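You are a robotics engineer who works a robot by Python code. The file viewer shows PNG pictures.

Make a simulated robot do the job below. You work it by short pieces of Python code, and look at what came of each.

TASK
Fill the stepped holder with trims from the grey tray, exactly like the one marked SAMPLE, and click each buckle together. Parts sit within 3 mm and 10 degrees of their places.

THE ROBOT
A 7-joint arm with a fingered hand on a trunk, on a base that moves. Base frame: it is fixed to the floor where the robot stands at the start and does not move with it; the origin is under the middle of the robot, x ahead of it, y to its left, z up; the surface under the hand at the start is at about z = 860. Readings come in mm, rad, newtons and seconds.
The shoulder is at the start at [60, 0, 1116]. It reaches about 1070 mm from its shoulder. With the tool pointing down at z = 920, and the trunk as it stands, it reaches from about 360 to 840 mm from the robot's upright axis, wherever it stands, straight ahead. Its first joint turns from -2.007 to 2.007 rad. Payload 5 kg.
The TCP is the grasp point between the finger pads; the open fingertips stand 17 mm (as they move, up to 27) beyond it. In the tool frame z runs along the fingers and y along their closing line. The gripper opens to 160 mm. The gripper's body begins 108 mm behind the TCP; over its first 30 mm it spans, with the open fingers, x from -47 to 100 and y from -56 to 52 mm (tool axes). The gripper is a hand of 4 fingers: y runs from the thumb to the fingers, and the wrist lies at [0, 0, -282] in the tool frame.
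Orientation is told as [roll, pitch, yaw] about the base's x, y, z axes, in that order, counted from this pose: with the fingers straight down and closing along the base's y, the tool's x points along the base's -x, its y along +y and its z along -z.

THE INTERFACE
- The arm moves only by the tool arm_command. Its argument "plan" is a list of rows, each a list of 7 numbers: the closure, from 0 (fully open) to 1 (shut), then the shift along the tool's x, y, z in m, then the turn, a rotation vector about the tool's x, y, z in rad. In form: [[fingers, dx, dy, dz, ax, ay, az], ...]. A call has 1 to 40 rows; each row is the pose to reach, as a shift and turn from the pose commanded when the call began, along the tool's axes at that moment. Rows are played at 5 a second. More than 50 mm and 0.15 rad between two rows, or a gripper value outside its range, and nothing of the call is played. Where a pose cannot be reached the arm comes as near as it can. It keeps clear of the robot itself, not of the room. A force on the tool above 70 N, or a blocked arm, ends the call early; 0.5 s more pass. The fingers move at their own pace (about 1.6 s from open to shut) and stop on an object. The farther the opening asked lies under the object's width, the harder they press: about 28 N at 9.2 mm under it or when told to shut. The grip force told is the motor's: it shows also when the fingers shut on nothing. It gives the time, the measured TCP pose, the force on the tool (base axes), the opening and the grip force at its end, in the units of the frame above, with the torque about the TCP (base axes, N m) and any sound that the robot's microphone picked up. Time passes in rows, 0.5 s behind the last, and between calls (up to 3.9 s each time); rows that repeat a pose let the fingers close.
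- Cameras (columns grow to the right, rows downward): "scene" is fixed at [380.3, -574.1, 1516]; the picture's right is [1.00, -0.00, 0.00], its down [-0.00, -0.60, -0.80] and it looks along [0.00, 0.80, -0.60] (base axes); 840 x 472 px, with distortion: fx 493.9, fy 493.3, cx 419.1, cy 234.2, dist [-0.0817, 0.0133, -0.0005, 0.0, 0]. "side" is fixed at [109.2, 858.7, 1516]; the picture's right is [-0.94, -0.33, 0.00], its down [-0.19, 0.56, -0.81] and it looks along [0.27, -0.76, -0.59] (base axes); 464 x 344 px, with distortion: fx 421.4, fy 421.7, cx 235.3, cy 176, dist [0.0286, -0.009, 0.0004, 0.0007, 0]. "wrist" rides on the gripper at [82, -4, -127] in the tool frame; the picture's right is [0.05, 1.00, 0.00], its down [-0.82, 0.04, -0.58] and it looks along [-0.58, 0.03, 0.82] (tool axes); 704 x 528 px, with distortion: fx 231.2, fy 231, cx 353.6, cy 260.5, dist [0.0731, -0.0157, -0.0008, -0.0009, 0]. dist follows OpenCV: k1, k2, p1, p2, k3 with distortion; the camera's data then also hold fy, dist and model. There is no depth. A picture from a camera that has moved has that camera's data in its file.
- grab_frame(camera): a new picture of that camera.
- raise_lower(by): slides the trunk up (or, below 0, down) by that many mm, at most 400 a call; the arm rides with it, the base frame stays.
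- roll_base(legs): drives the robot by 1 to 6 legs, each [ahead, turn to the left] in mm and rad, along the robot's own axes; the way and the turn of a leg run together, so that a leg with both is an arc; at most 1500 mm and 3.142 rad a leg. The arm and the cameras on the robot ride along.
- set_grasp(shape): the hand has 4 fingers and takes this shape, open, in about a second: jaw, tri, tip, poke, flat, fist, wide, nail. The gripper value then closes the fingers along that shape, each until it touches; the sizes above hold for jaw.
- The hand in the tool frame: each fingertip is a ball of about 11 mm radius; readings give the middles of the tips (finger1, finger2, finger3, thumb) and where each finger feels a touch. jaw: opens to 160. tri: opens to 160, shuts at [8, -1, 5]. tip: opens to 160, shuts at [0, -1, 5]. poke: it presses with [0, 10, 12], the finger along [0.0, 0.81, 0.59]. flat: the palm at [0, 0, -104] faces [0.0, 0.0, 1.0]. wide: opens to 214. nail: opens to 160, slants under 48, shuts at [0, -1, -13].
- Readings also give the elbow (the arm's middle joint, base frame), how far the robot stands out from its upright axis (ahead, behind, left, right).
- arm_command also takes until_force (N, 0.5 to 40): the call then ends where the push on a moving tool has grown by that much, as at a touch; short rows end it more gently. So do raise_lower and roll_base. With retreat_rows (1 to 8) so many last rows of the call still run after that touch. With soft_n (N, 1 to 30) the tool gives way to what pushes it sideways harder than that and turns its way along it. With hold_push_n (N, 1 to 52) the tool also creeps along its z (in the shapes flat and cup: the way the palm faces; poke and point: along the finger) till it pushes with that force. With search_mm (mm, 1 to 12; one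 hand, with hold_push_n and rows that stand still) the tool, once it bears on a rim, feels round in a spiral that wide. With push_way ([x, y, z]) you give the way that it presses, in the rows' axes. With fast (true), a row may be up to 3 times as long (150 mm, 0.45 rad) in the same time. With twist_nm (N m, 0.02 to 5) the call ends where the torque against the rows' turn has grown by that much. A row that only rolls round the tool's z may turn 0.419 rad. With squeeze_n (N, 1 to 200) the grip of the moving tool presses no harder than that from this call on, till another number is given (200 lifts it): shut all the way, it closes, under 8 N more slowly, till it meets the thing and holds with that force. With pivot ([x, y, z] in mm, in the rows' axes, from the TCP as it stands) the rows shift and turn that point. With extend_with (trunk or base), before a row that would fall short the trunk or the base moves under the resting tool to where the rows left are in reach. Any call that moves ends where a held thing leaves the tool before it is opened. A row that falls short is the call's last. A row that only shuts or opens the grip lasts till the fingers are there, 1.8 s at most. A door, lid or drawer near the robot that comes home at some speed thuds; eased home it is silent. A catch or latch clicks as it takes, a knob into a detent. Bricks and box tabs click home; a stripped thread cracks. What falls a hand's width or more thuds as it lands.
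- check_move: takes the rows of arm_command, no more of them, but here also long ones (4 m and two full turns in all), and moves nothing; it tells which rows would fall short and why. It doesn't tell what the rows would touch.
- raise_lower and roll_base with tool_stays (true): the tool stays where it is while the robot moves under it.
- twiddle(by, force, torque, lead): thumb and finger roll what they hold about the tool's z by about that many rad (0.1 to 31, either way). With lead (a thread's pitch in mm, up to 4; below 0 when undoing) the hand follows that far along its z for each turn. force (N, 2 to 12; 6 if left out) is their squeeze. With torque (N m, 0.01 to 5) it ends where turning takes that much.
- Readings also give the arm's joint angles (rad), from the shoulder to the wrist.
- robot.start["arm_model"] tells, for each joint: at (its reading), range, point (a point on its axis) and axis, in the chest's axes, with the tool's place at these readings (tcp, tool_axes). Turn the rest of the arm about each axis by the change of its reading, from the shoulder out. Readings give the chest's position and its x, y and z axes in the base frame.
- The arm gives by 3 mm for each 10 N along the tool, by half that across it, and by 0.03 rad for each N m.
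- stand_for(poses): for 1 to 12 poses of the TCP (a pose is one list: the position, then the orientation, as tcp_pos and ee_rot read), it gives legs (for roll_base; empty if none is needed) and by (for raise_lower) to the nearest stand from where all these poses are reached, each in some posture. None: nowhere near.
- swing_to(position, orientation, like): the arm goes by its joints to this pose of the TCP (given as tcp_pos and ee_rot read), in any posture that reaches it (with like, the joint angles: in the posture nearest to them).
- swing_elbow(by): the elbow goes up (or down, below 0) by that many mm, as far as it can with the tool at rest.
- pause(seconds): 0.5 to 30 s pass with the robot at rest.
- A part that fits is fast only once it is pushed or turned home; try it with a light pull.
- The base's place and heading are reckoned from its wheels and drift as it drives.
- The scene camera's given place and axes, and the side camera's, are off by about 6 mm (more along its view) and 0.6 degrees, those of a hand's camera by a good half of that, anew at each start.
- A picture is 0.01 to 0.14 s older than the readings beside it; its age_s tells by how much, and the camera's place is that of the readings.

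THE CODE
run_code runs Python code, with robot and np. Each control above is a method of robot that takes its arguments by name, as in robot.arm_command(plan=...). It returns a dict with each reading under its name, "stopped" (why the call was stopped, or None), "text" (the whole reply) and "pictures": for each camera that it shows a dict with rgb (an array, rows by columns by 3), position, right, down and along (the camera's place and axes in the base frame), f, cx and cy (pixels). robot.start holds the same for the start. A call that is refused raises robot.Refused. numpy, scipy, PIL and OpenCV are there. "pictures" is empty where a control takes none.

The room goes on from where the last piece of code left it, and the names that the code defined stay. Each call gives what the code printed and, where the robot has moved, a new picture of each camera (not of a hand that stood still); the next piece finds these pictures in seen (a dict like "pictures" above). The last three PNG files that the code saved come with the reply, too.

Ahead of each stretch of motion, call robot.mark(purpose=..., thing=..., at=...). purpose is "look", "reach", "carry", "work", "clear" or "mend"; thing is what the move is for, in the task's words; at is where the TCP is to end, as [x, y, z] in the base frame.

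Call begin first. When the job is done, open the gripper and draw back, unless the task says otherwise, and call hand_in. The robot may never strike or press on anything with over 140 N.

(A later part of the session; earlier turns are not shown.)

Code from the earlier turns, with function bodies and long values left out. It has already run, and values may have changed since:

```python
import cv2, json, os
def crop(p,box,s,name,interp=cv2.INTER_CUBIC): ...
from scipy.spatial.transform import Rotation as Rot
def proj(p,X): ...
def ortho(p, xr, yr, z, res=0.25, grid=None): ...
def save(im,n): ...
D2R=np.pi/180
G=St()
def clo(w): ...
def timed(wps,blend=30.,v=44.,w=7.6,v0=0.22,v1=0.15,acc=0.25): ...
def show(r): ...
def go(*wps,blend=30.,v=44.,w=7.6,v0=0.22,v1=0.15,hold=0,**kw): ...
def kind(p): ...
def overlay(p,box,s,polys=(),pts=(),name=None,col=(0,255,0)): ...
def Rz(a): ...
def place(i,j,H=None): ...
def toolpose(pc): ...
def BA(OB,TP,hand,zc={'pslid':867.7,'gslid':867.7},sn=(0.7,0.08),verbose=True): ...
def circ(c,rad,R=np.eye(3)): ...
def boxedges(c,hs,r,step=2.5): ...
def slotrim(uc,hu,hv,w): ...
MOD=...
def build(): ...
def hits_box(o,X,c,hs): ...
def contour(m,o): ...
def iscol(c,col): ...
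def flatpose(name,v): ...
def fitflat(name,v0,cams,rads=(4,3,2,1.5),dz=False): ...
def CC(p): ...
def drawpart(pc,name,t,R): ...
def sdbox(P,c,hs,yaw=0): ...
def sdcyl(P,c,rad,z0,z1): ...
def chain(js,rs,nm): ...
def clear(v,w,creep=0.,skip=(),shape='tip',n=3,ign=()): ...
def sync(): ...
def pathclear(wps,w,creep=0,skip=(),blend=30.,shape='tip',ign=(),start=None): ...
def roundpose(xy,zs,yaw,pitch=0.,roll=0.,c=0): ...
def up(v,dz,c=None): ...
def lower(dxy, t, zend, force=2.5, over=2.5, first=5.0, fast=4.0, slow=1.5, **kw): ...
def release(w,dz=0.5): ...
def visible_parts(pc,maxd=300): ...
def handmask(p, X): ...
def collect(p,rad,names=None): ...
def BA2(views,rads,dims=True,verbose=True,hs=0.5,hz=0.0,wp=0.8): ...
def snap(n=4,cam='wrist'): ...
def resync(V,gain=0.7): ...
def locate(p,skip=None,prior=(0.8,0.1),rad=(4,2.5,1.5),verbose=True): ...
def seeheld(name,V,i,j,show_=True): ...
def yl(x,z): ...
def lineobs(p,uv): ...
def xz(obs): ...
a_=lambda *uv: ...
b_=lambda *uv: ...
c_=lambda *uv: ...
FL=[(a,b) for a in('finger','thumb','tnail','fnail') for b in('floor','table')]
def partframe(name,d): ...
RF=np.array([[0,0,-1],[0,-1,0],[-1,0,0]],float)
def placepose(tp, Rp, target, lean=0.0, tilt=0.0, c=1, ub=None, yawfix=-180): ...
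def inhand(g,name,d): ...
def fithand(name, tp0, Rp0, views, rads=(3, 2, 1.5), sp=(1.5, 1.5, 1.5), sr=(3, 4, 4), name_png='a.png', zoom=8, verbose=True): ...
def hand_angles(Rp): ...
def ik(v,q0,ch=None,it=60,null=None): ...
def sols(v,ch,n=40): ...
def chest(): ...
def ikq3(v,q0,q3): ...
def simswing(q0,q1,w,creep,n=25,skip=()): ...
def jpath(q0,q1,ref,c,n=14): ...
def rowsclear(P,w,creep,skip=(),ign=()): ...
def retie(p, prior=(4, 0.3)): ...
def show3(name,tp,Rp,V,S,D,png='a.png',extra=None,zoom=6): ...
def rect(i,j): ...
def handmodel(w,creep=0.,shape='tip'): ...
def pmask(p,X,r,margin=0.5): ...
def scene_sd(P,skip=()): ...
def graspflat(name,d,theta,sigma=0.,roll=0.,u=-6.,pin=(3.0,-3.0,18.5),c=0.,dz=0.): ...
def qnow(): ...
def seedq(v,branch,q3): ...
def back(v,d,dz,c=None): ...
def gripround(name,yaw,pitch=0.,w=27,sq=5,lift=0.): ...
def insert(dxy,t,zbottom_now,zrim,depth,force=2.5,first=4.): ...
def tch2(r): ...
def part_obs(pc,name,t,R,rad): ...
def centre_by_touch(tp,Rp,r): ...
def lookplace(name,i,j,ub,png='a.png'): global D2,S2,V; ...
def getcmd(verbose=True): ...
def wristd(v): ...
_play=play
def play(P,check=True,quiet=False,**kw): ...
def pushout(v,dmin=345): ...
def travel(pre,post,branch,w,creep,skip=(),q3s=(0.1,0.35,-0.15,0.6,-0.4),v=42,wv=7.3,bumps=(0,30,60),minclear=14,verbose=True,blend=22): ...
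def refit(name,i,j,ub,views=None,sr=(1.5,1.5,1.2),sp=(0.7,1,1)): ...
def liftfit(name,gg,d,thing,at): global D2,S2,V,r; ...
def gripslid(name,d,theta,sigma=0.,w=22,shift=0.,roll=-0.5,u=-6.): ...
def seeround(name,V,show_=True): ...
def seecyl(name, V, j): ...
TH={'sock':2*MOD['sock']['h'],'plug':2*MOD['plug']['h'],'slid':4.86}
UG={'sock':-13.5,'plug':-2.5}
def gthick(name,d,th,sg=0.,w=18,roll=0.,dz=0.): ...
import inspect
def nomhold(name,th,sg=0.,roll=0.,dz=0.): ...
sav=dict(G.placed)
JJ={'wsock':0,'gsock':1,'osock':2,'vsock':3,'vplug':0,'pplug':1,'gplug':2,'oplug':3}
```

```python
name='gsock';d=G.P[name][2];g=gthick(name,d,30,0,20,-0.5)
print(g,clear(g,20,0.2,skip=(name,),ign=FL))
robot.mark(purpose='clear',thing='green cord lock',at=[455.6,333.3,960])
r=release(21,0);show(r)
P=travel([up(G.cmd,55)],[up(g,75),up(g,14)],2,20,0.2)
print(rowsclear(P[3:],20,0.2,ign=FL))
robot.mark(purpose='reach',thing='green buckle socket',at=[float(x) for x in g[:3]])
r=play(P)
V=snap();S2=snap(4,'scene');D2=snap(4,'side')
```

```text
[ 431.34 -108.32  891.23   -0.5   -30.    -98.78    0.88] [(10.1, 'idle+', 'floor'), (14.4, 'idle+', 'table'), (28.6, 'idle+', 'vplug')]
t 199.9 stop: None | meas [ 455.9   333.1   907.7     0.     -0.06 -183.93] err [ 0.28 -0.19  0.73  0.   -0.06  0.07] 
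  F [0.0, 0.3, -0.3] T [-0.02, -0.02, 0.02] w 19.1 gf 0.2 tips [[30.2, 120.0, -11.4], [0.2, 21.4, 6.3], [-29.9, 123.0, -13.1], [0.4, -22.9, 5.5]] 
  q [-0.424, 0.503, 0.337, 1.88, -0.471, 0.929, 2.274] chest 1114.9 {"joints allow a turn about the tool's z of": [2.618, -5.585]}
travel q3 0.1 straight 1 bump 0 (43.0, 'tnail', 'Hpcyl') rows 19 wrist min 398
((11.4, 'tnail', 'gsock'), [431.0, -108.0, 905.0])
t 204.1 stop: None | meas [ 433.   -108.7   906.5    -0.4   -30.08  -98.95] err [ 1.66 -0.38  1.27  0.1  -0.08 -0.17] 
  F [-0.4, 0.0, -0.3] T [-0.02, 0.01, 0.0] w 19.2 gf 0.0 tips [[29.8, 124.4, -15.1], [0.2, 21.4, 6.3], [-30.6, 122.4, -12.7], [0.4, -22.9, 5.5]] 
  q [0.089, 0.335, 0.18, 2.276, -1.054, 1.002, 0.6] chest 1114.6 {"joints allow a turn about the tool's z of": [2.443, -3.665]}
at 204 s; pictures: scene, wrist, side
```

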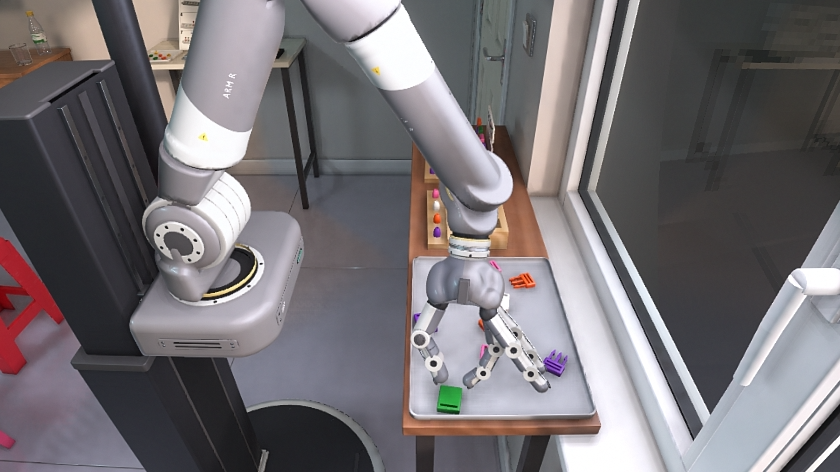

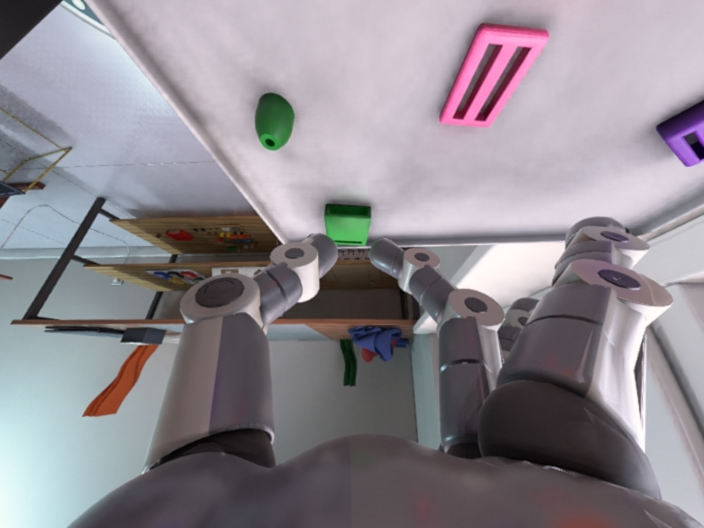

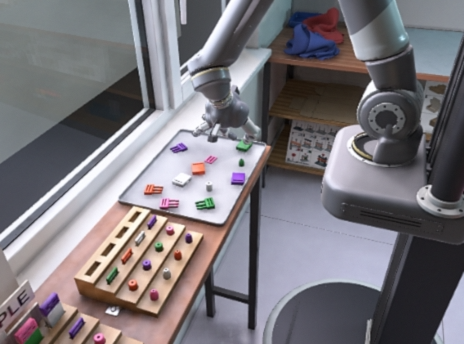

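```python
def fitshow(name,png='a.png',cams=None):
    pcs=[CC(V)]+([CC(S2)] if cams else [])
    v,ob,med=fitflat(name,G.P[name],pcs);print(name,'was',G.P[name],'fit',v,'n',[len(o[1]) for o in ob],'med',med)
    ims=[]
    for p in(V,S2,D2):
        pc=CC(p);t,R=flatpose(name,v);uv=proj(pc,t);h=(50 if kind(p)=='wrist' else 25);z=5*50/h
        ims.append(cv2.resize(overlay(p,(uv[0]-h,uv[1]-h,uv[0]+h,uv[1]+h),z,drawpart(pc,name,t,R)),(500,500)))
    save(np.hstack(ims),png);return v
print(resync(V))
v=fitshow('gsock')
print(fitflat('gsock',G.P['gsock'],[CC(S2)])[0])
crop(D2,(70,195,215,325),6,'b.png')
```

```text
[ 0.64 -0.22  0.92]
gsock was [ 424.65 -127.66  -98.78] fit [ 424.08 -126.99  -98.98   -0.  ] n [61] med 0.1655445006216553
[ 424.4  -128.05  -99.62    0.  ]
at 204 s; pictures: a.png, b.png
```

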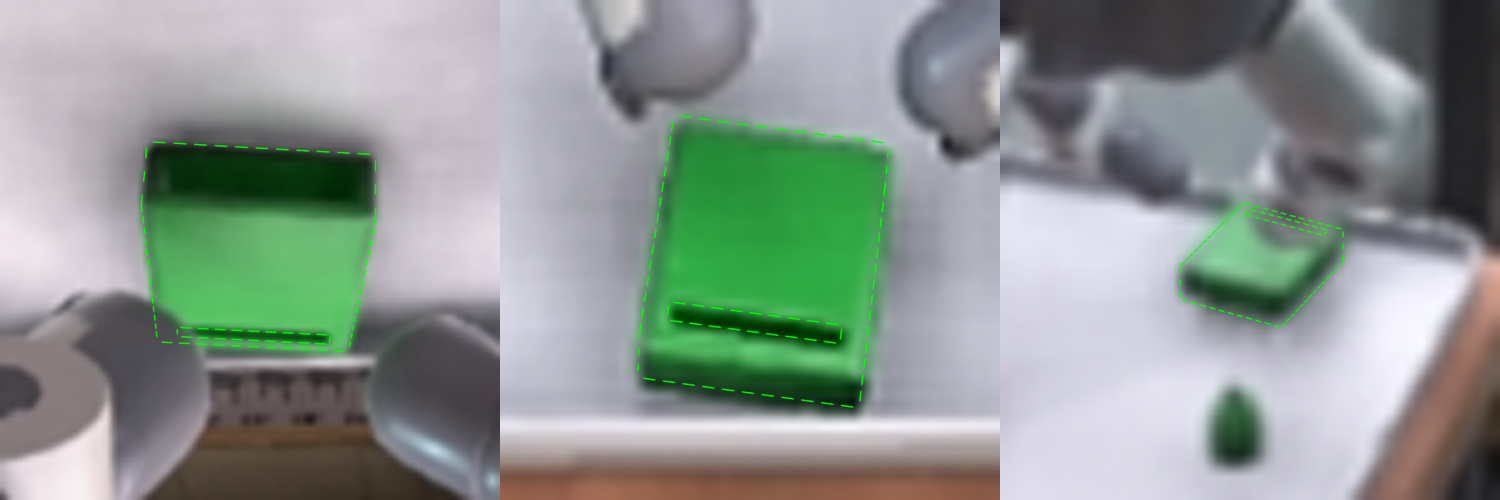

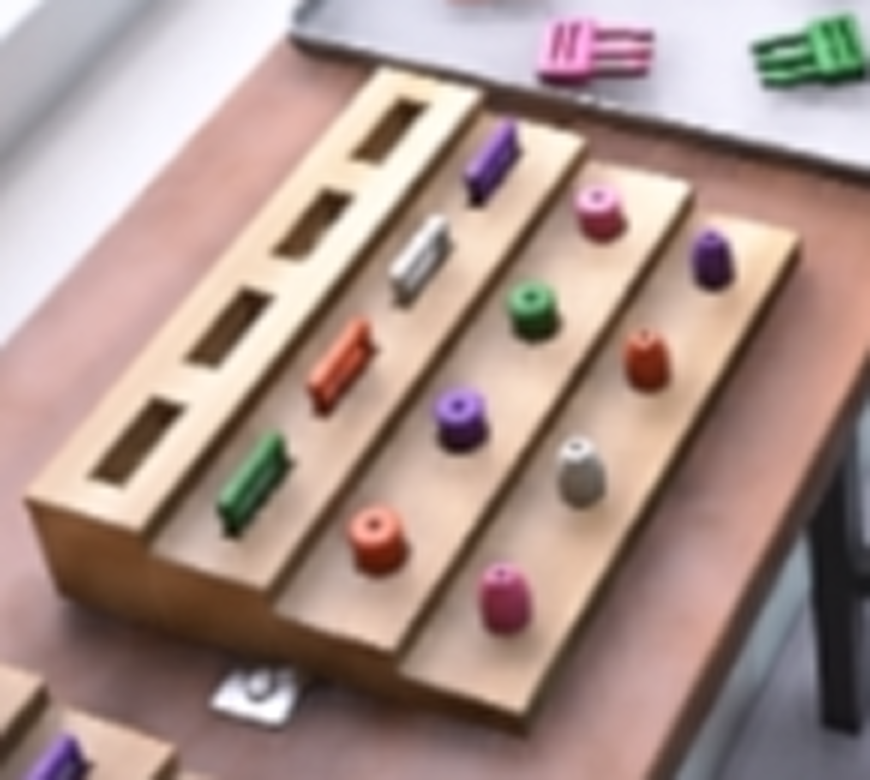

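```python
def gripthick(name,d,theta,sigma=0.,w=20,roll=-0.5,sq=3,u=None):
    g=graspflat(name,d,theta,sigma,roll,u=UG[name[1:]] if u is None else u,pin=(3.0,-3.3,18.5),c=clo(w),dz=TH[name[1:]]-4.4);h=G.cmd[2]-g[2]
    P=[up(g,z) for z in(h-1.5,h-4,h-7,5,3.5,2,0.5,-1,-2.5,-4)]
    for k,f_ in enumerate((0.3,0.7)): P[k][[0,1,3,4,5]]=(G.cmd*(1-f_)+g*f_)[[0,1,3,4,5]]
    r=play(P,until_force=2.0)
    print('planned z',g[2],'touch',r.get('touch'))
    G.cmd[:2]=g[:2]
    return g,r
G.P['gsock']=np.array([424.2,-127.2,-99.1])
g,r=gripthick('gsock',-99.1,30)
V=snap();S2=snap(4,'scene');D2=snap(4,'side');v=fitshow('gsock')
```

```text
t 206.4 stop: stopped in row 9: the force on the tool changed by as much as was asked; the commanded pose now lies on the row's line, as far along as the tool got | meas [ 431.5  -108.1   890.8    -0.4   -30.08  -98.95] err [ 0.    0.    0.    0.1  -0.08  0.15] 
  F [-0.6, -0.2, 0.7] T [0.01, 0.04, 0.01] w 19.2 gf 0.0 tips [[29.8, 124.4, -15.1], [0.2, 21.4, 6.3], [-30.6, 122.4, -12.7], [0.2, -23.4, 4.3]] 
  q [0.079, 0.372, 0.173, 2.281, -1.073, 0.969, 0.653] chest 1114.5 {'touch': [None, None, None, [6.7, -20.3, 14.8]], "joints allow a turn about the tool's z of": [2.443, -3.665], 'stopped in row 9': "the force on the tool changed by as much as was asked; the commanded pose now lies on the row's line, as far along as the tool got"}
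planned z 891.2325885346729 touch [None, None, None, [6.7, -20.3, 14.8]]
gsock was [ 424.2 -127.2  -99.1] fit [ 423.65 -127.99  -98.62   -0.  ] n [44] med 0.07829168739092275
at 206 s; pictures: scene, wrist, side, a.png
```

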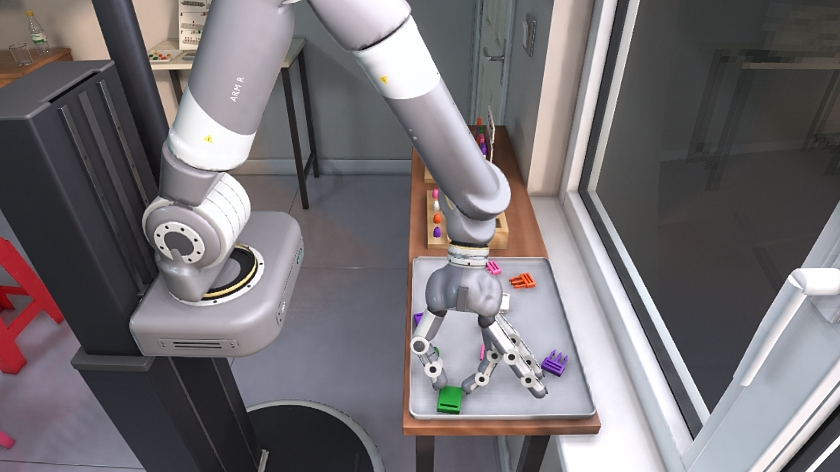

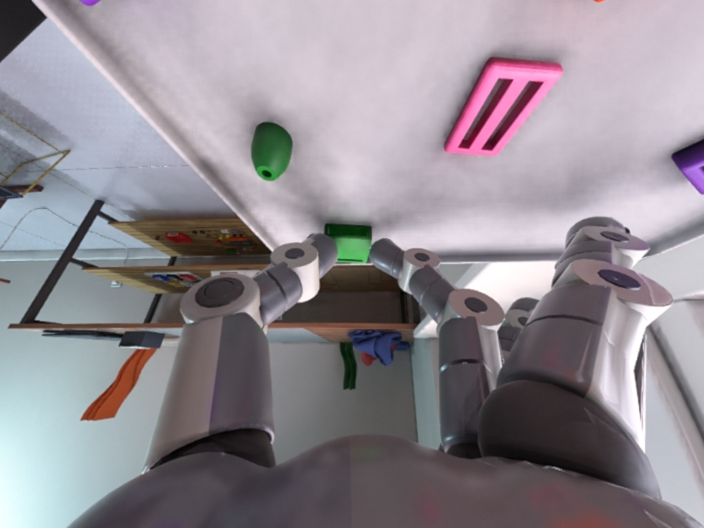

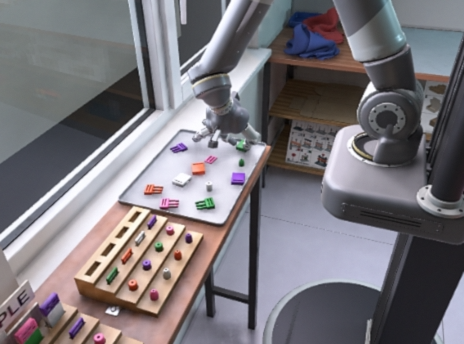

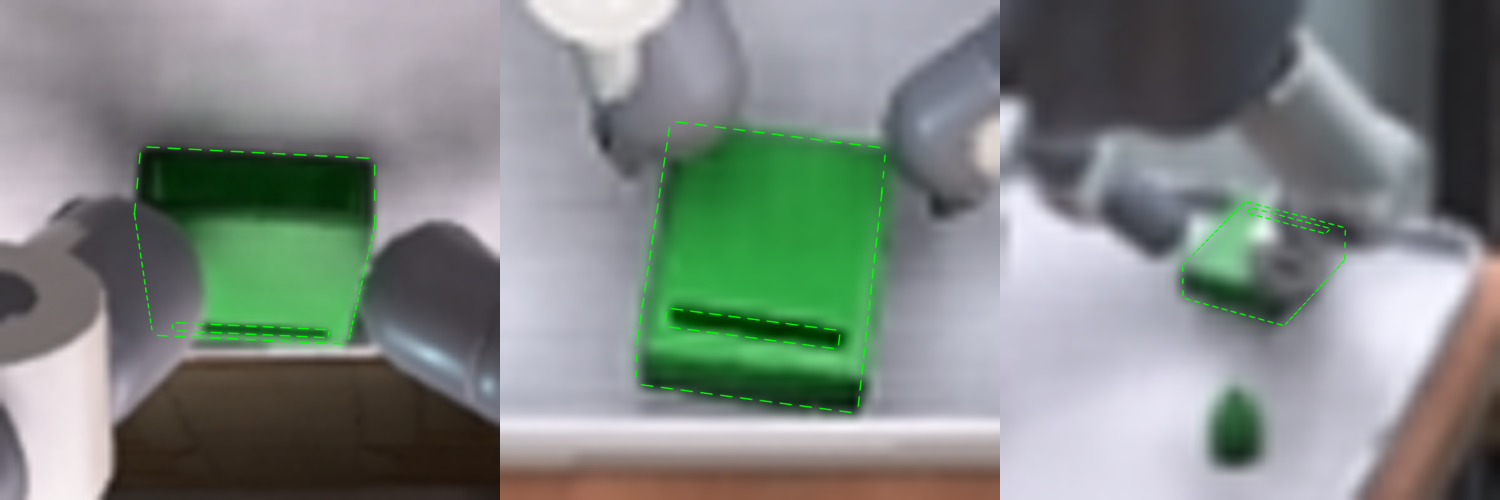

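```python
G.cmd[2]=0.5*(r['tcp_pos'][2]+g[2])
b=up(G.cmd,0.4);r=play([b,up(b,0,1)],squeeze_n=3)
tc_=tch2(r);print(tc_, None if tc_ is None else np.linalg.norm(tc_[0]-tc_[1]))
V=snap();S2=snap(4,'scene');D2=snap(4,'side');v=fitshow('gsock')
```

```text
t 207.7 stop: None | meas [ 431.9  -109.3   891.1    -0.29  -30.08  -99.06] err [ 1.1  -1.44 -0.32  0.21 -0.08  0.04] 
  F [0.4, 0.6, 1.7] T [0.0, 0.01, 0.01] w 8.4 gf 2.7 tips [[30.5, 119.4, -9.9], [0.2, 15.1, 7.7], [-30.3, 117.0, -7.4], [-0.4, -16.9, 4.3]] 
  q [0.079, 0.37, 0.171, 2.281, -1.073, 0.97, 0.651] chest 1114.5 {'touch': [None, [3.8, 12.4, 17.6], None, [5.5, -19.8, 17.4]], "joints allow a turn about the tool's z of": [2.443, -3.665]}
(array([ 3.8, 12.4, 17.6]), array([  5.5, -19.8,  17.4])) 32.24546479739438
gsock was [ 424.2 -127.2  -99.1] fit [ 424.72 -129.    -98.26   -0.  ] n [28] med 0.07550080753378346
at 208 s; pictures: scene, wrist, side, a.png
```

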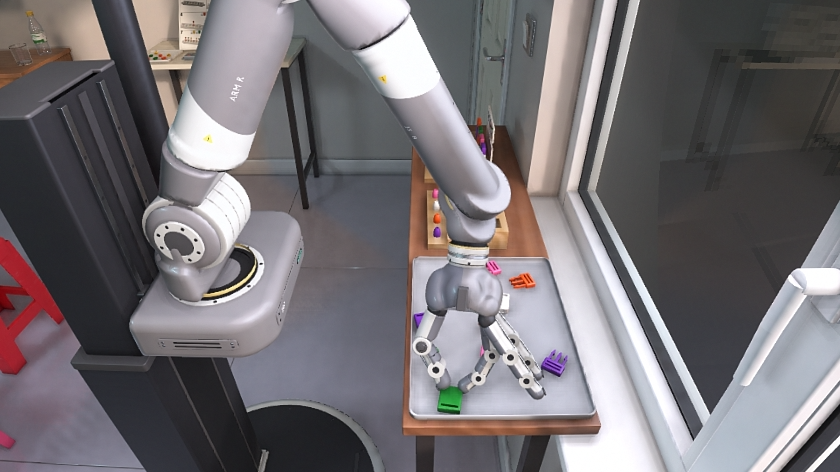

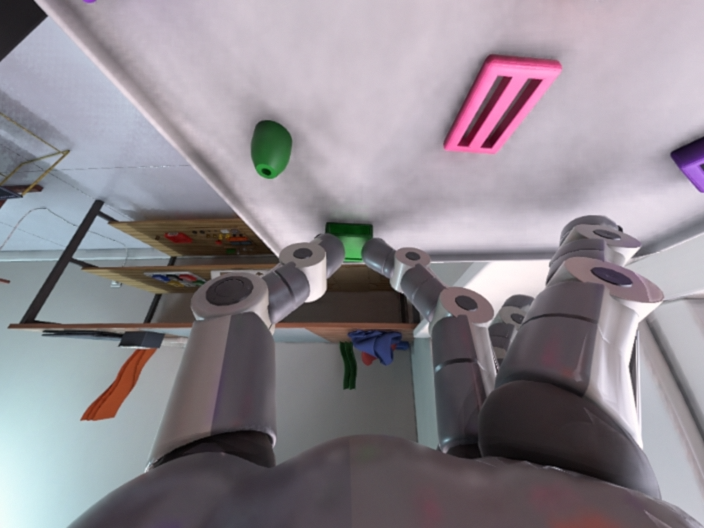

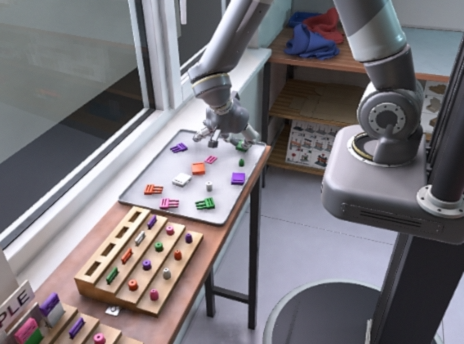

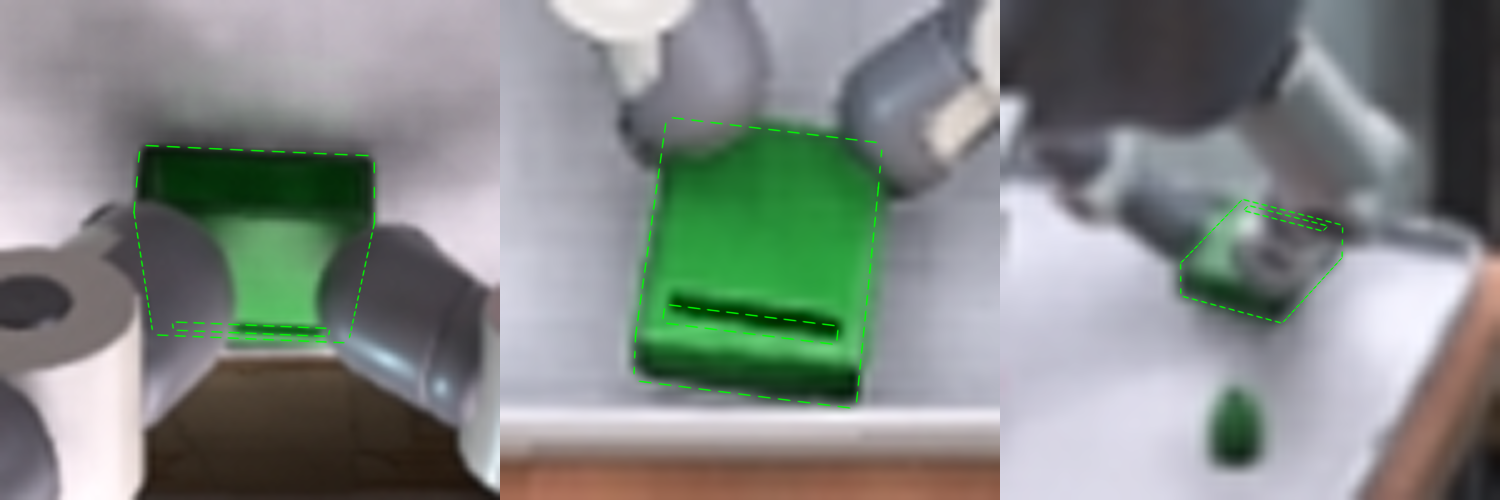

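```python
gg=G.cmd.copy();gg[2]=g[2]+1.0;gg[5]=-99.1
liftfit('gsock',gg,-99.1,'green buckle socket',[520,330.4,942])
```

```text
t 209.4 stop: None | meas [ 429.3  -106.7   920.9    -0.23  -30.02  -98.95] err [-1.5   1.16 -0.52  0.27 -0.02  0.15] 
  F [-0.4, -0.6, 0.7] T [-0.01, -0.03, 0.01] w 8.6 gf 3.1 tips [[29.4, 109.5, -3.8], [0.2, 15.1, 7.7], [-30.3, 117.0, -7.4], [-0.4, -16.9, 4.3]] 
  q [0.087, 0.298, 0.182, 2.276, -1.033, 1.026, 0.56] chest 1114.5 {'touch': [None, [3.1, 13.1, 17.6], None, [3.5, -20.5, 17.8]], "joints allow a turn about the tool's z of": [2.443, -3.665]}
[-6.71 -3.6  28.69] [ -0.5 -30.    0. ]
in-hand change [ 0.75 -0.14  0.02 -0.24  0.11 -0.57] sd [0.96 0.3  0.54 0.78 0.56 0.81] n [27, 65, 15] cam off [ 2.   -1.    0.83  1.8  -0.04  0.49]
[-7.36 -3.75 29.05] [ -0.23 -30.11   0.44]
touch in part [-14.89  16.78   4.59]
touch in part [-14.95 -16.82   4.33]
at 209 s; pictures: scene, wrist, side, a.png
```

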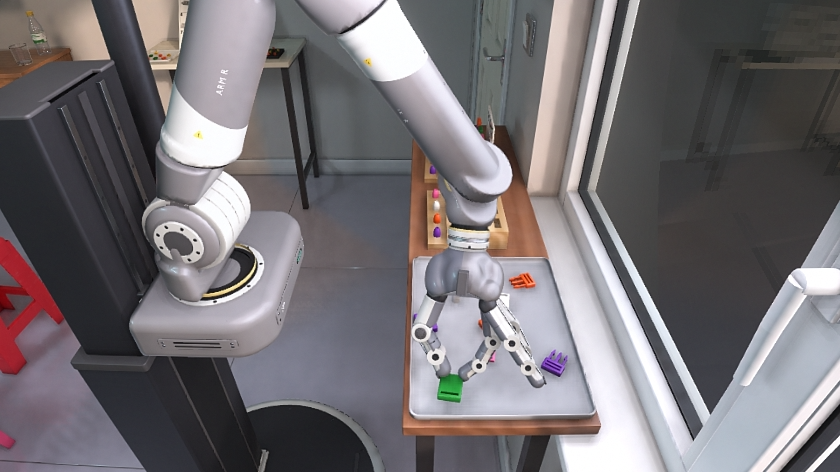

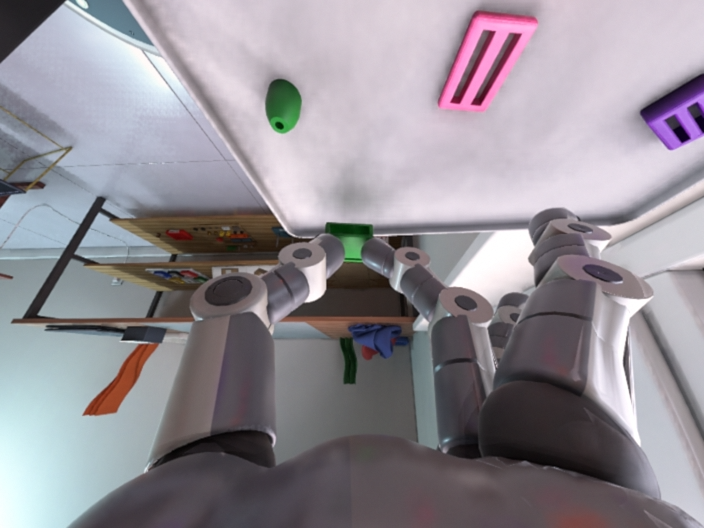

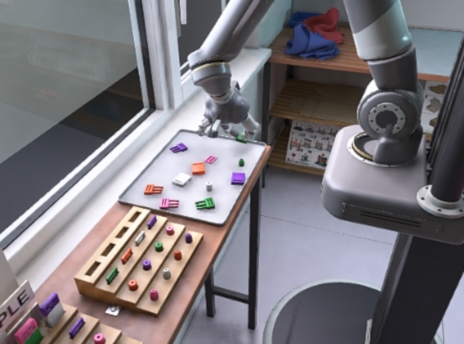

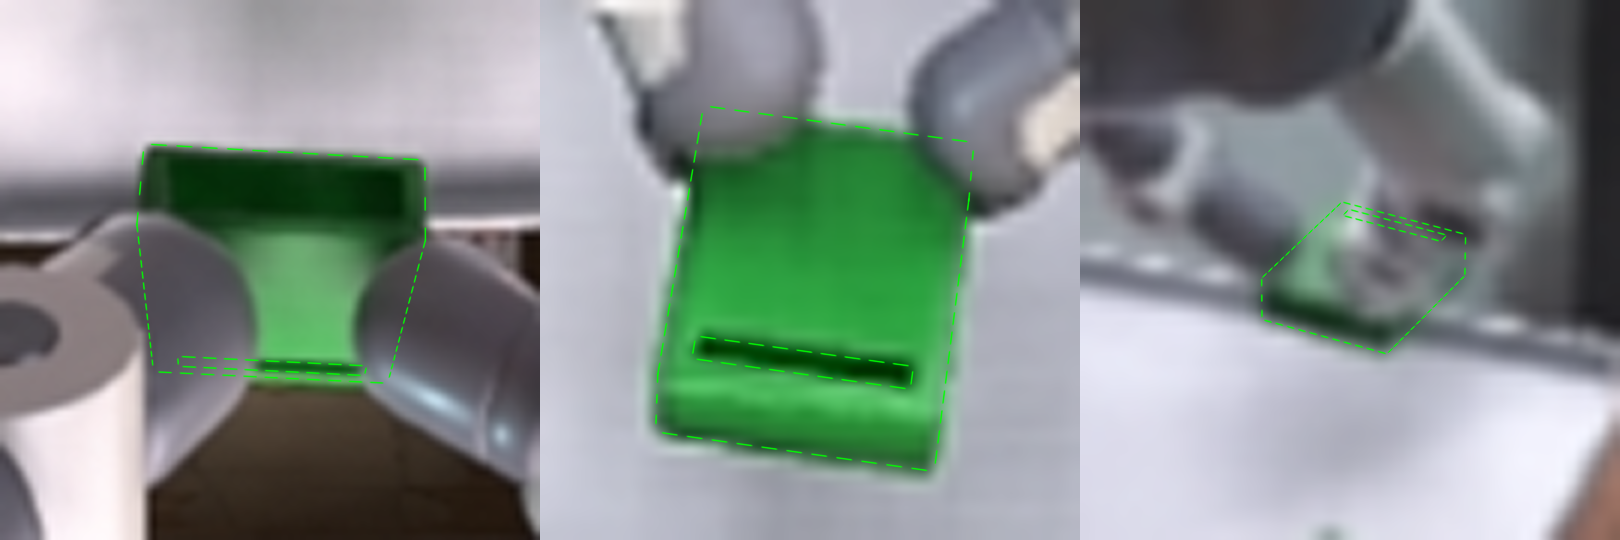

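```python
_,tp,Rp=G.held
p=placepose(tp,Rp,place(3,1)+[0,0,8],ub=20.2);print(p)
P=travel([up(G.cmd,50)],[up(p,45),p],1,9,0.6,v=40,wv=7)
print(rowsclear(P,9,0.6))
r=play(P)
bt,t=lookplace('gsock',3,1,20.2)
```

```text
[ 519.62  330.21  957.21    0.64   59.88 -179.39    1.  ]
travel q3 0.1 straight 0.4 bump 0 (33.4, 'tnail', 'Hvslid') rows 23 wrist min 347
((34.2, 'tnail', 'step3'), [520.0, 330.0, 957.0])
t 214.5 stop: None | meas [ 518.6   330.3   957.6     0.34   59.99 -179.74] err [-1.02  0.09  0.39 -0.3   0.1  -0.35] 
  F [-0.3, 0.4, 0.1] T [0.0, -0.01, -0.01] w 8.2 gf 3.3 tips [[29.4, 109.5, -3.8], [-0.6, 14.0, 6.3], [-30.3, 117.0, -7.4], [-0.4, -16.9, 4.3]] 
  q [-0.36, 0.574, 0.703, 2.286, 1.566, -1.391, 1.388] chest 1114.4 {'touch': [None, [2.4, 13.6, 17.8], None, [4.1, -21.0, 18.9]], "joints allow a turn about the tool's z of": [1.571, -4.363]}
view fit [ 0.05 -0.54 -1.06 -0.18 -0.57 -0.2 ] n 107 med 0.15 tool [520.27 329.53 957.33] [   0.69   60.54 -179.74] minus cmd [ 0.65 -0.68  0.11]
foot [542.19 333.02 916.41] target [541.05 333.86 908.05] diff [-1.14  0.84 -8.36] rot [-0.02 -0.65 -0.39]
touch in part [-14.19  17.28   4.77] [-14.91 -17.33   3.08]
at 214 s; pictures: scene, wrist, side, a.png
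```

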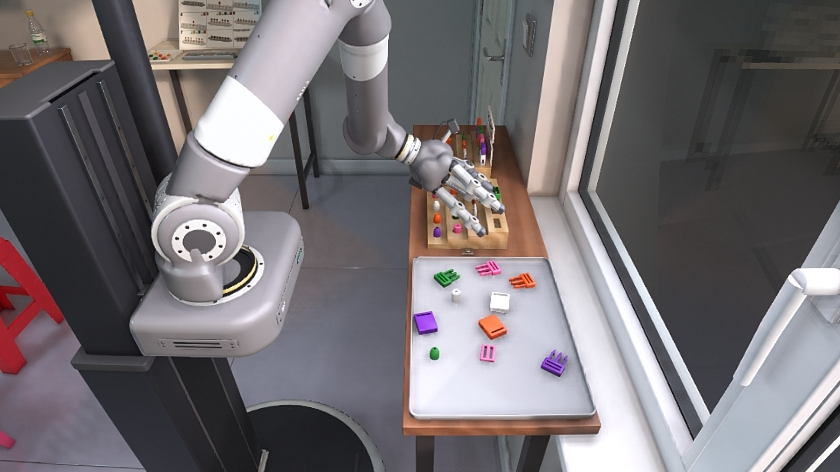

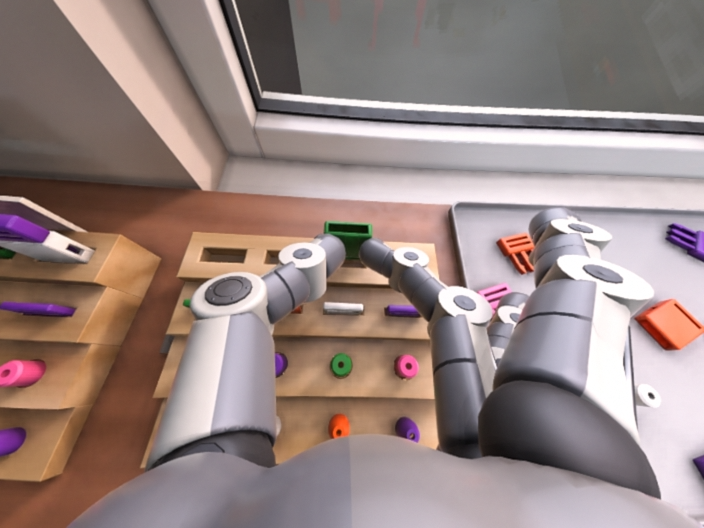

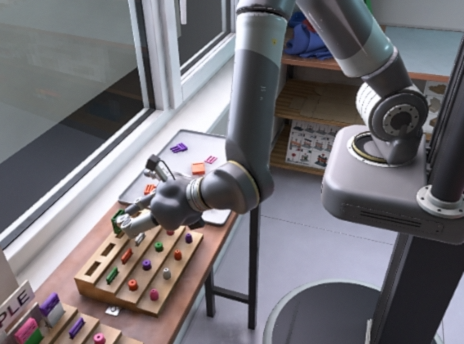

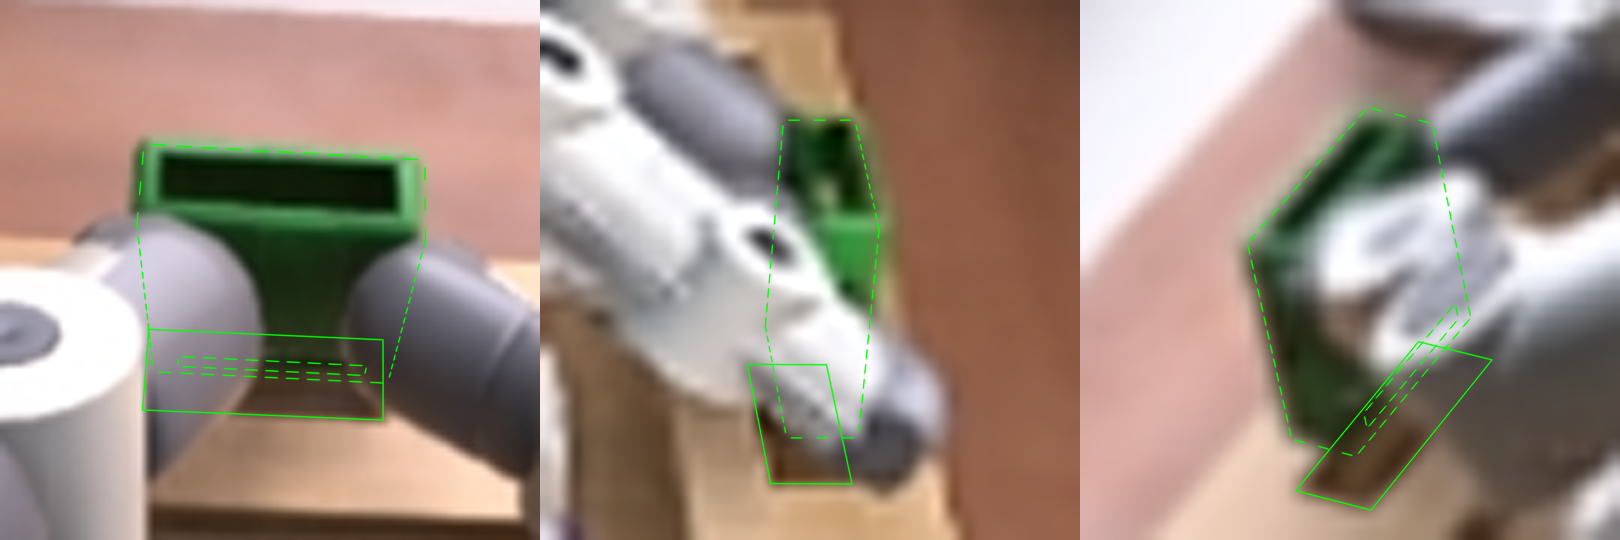

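```python
bt,t=refit('gsock',3,1,20.2,views=[(V,V),(S2,V),(D2,V)])
print(G.held[1],hand_angles(G.held[2]))
```

```text
in-hand change [ 0.29 -0.72  0.38 -0.84  0.58  0.34] sd [0.7  0.42 0.61 0.92 1.65 1.15] n [16, 23, 19] cam off [ 0.56 -0.32 -0.44  0.34  0.87 -0.42]
foot [542.03 333.65 916.11] diff [-0.98  0.22 -8.06] rot [-0.37 -1.24  0.44]
[-7.8  -4.49 28.87] [  0.75 -30.7   -0.4 ]
at 214 s; pictures: b.png
```

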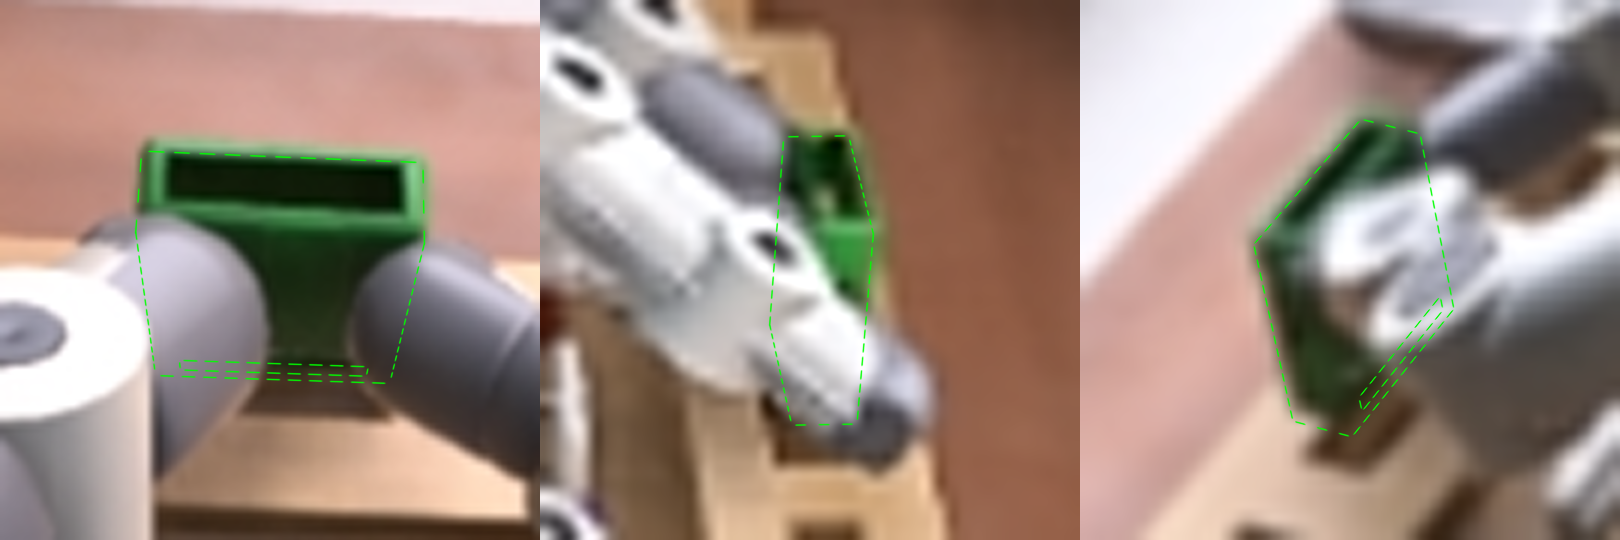

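```python
r,ins=insert(np.array([-1.25,0.25]),t,bt[2],place(3,1)[2],9,force=2.0)
bt,t=lookplace('gsock',3,1,20.2)
```

```text
t 216.5 stop: stopped in row 7: the force on the tool changed by as much as was asked; the commanded pose now lies on the row's line, as far along as the tool got | meas [ 518.3   331.3   945.2     0.63   60.05 -179.74] err [ 0.    0.    0.   -0.01  0.16 -0.35] 
  F [0.5, 0.6, -1.0] T [0.0, 0.0, 0.0] w 8.4 gf 3.2 tips [[29.4, 109.5, -3.8], [-0.6, 14.0, 6.3], [-30.3, 117.0, -7.4], [-0.4, -16.9, 4.3]] 
  q [-0.377, 0.604, 0.686, 2.283, 1.553, -1.408, 1.417] chest 1114.4 {'touch': [None, [4.6, 13.5, 17.7], None, [3.7, -20.4, 19.0]], "joints allow a turn about the tool's z of": [1.571, -4.363], 'stopped in row 7': "the force on the tool changed by as much as was asked; the commanded pose now lies on the row's line, as far along as the tool got"}
inserted 4.6
view fit [-1.26 -0.78 -0.51 -0.06 -0.6  -0.01] n 124 med 0.16 tool [518.71 330.46 945.83] [   0.68   60.58 -179.69] minus cmd [ 0.34 -0.    1.32]
foot [540.5  334.6  904.64] target [541.05 333.86 908.05] diff [ 0.55 -0.73  3.41] rot [-0.36 -1.28  0.5 ]
touch in part [-16.36  17.96   3.47] [-14.93 -15.93   2.43]
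at 216 s; pictures: scene, wrist, side, a.png
```

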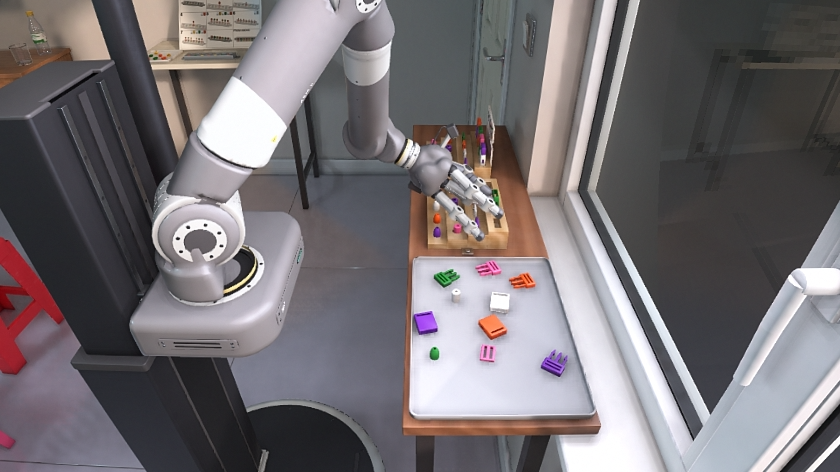

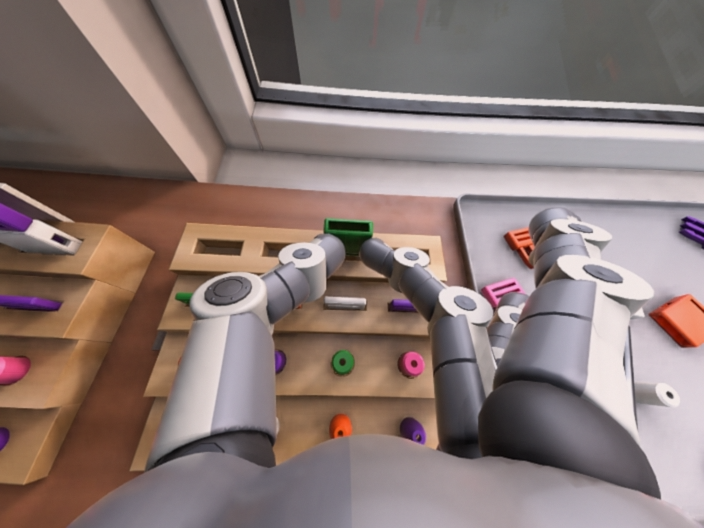

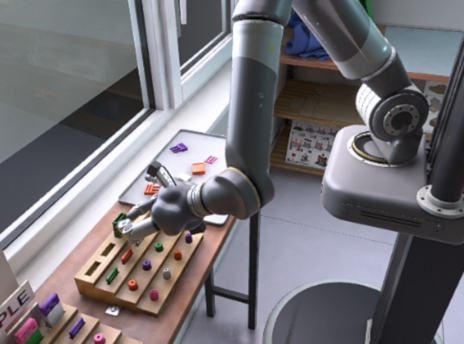

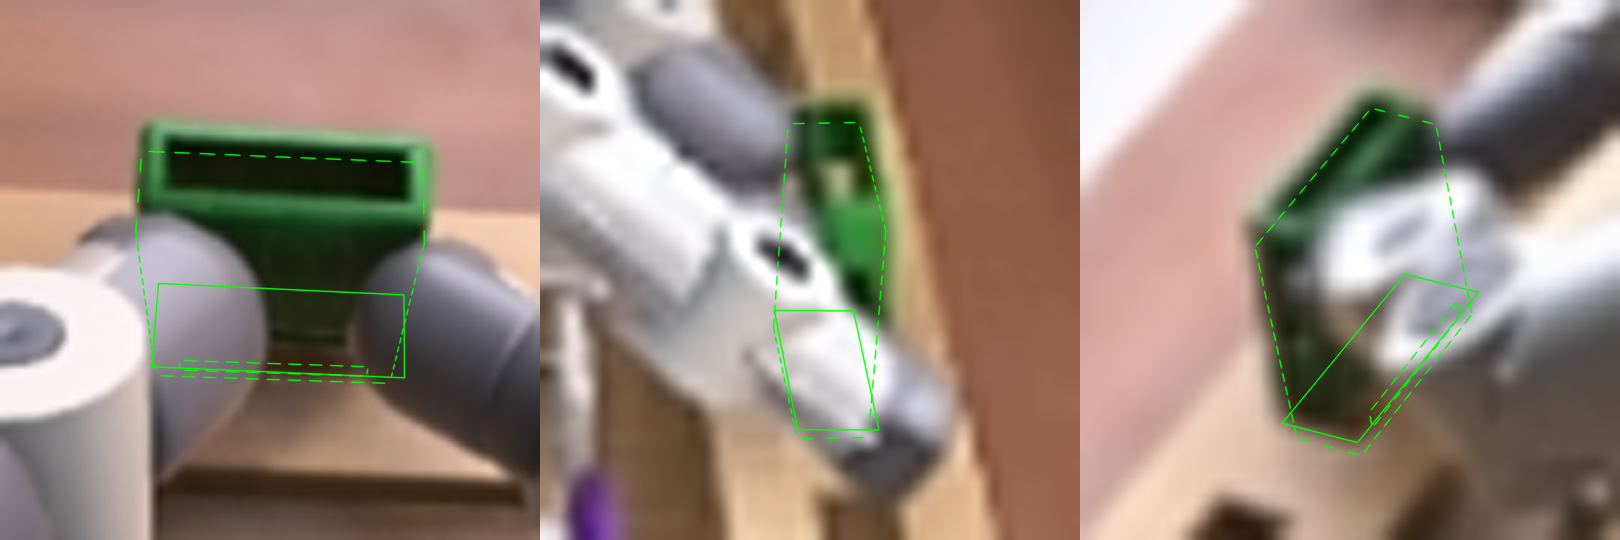

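```python
_,tp,Rp=G.held;G.held0=G.held
tp1=tp+Rp@[-3,0,-1.]
tp2,Rp2=fithand('gsock',tp1,Rp,[(V,V),(S2,V),(D2,V)],rads=(4,3,2,1.5),sp=(2,1,2),sr=(2,5,3),name_png='b.png')
t,R=toolpose(CC(V));bt=t+R@(tp2+Rp2@[20.2,0,0]);tt=t+R@(tp2+Rp2@[-20.2,0,0])
print('foot',bt,'top',tt,'diff',place(3,1)-bt,'rot',Rot.from_matrix(R@Rp2@(Rz(G.H[3])@RF).T).as_rotvec()/D2R)
for q in tch2(V['r']): print(Rp2.T@(q-tp2))
crop(V,(305,205,395,275),14,'a.png')
crop(D2,(95,200,145,250),16,'c.png')
```

```text
in-hand change [-0.25  0.04 -0.13  0.59  4.14 -0.13] sd [0.99 0.52 0.96 0.91 2.91 1.6 ] n [16, 24, 19] cam off [ 0.83  0.02  0.18  0.34  0.5  -0.23]
foot [543.02 334.63 908.  ] top [539.2  334.79 948.22] diff [-1.97 -0.77  0.05] rot [-0.22 -5.43 -0.08]
[-13.44  17.93   3.46]
[-11.88 -15.97   2.88]
at 216 s; pictures: b.png, a.png, c.png
```

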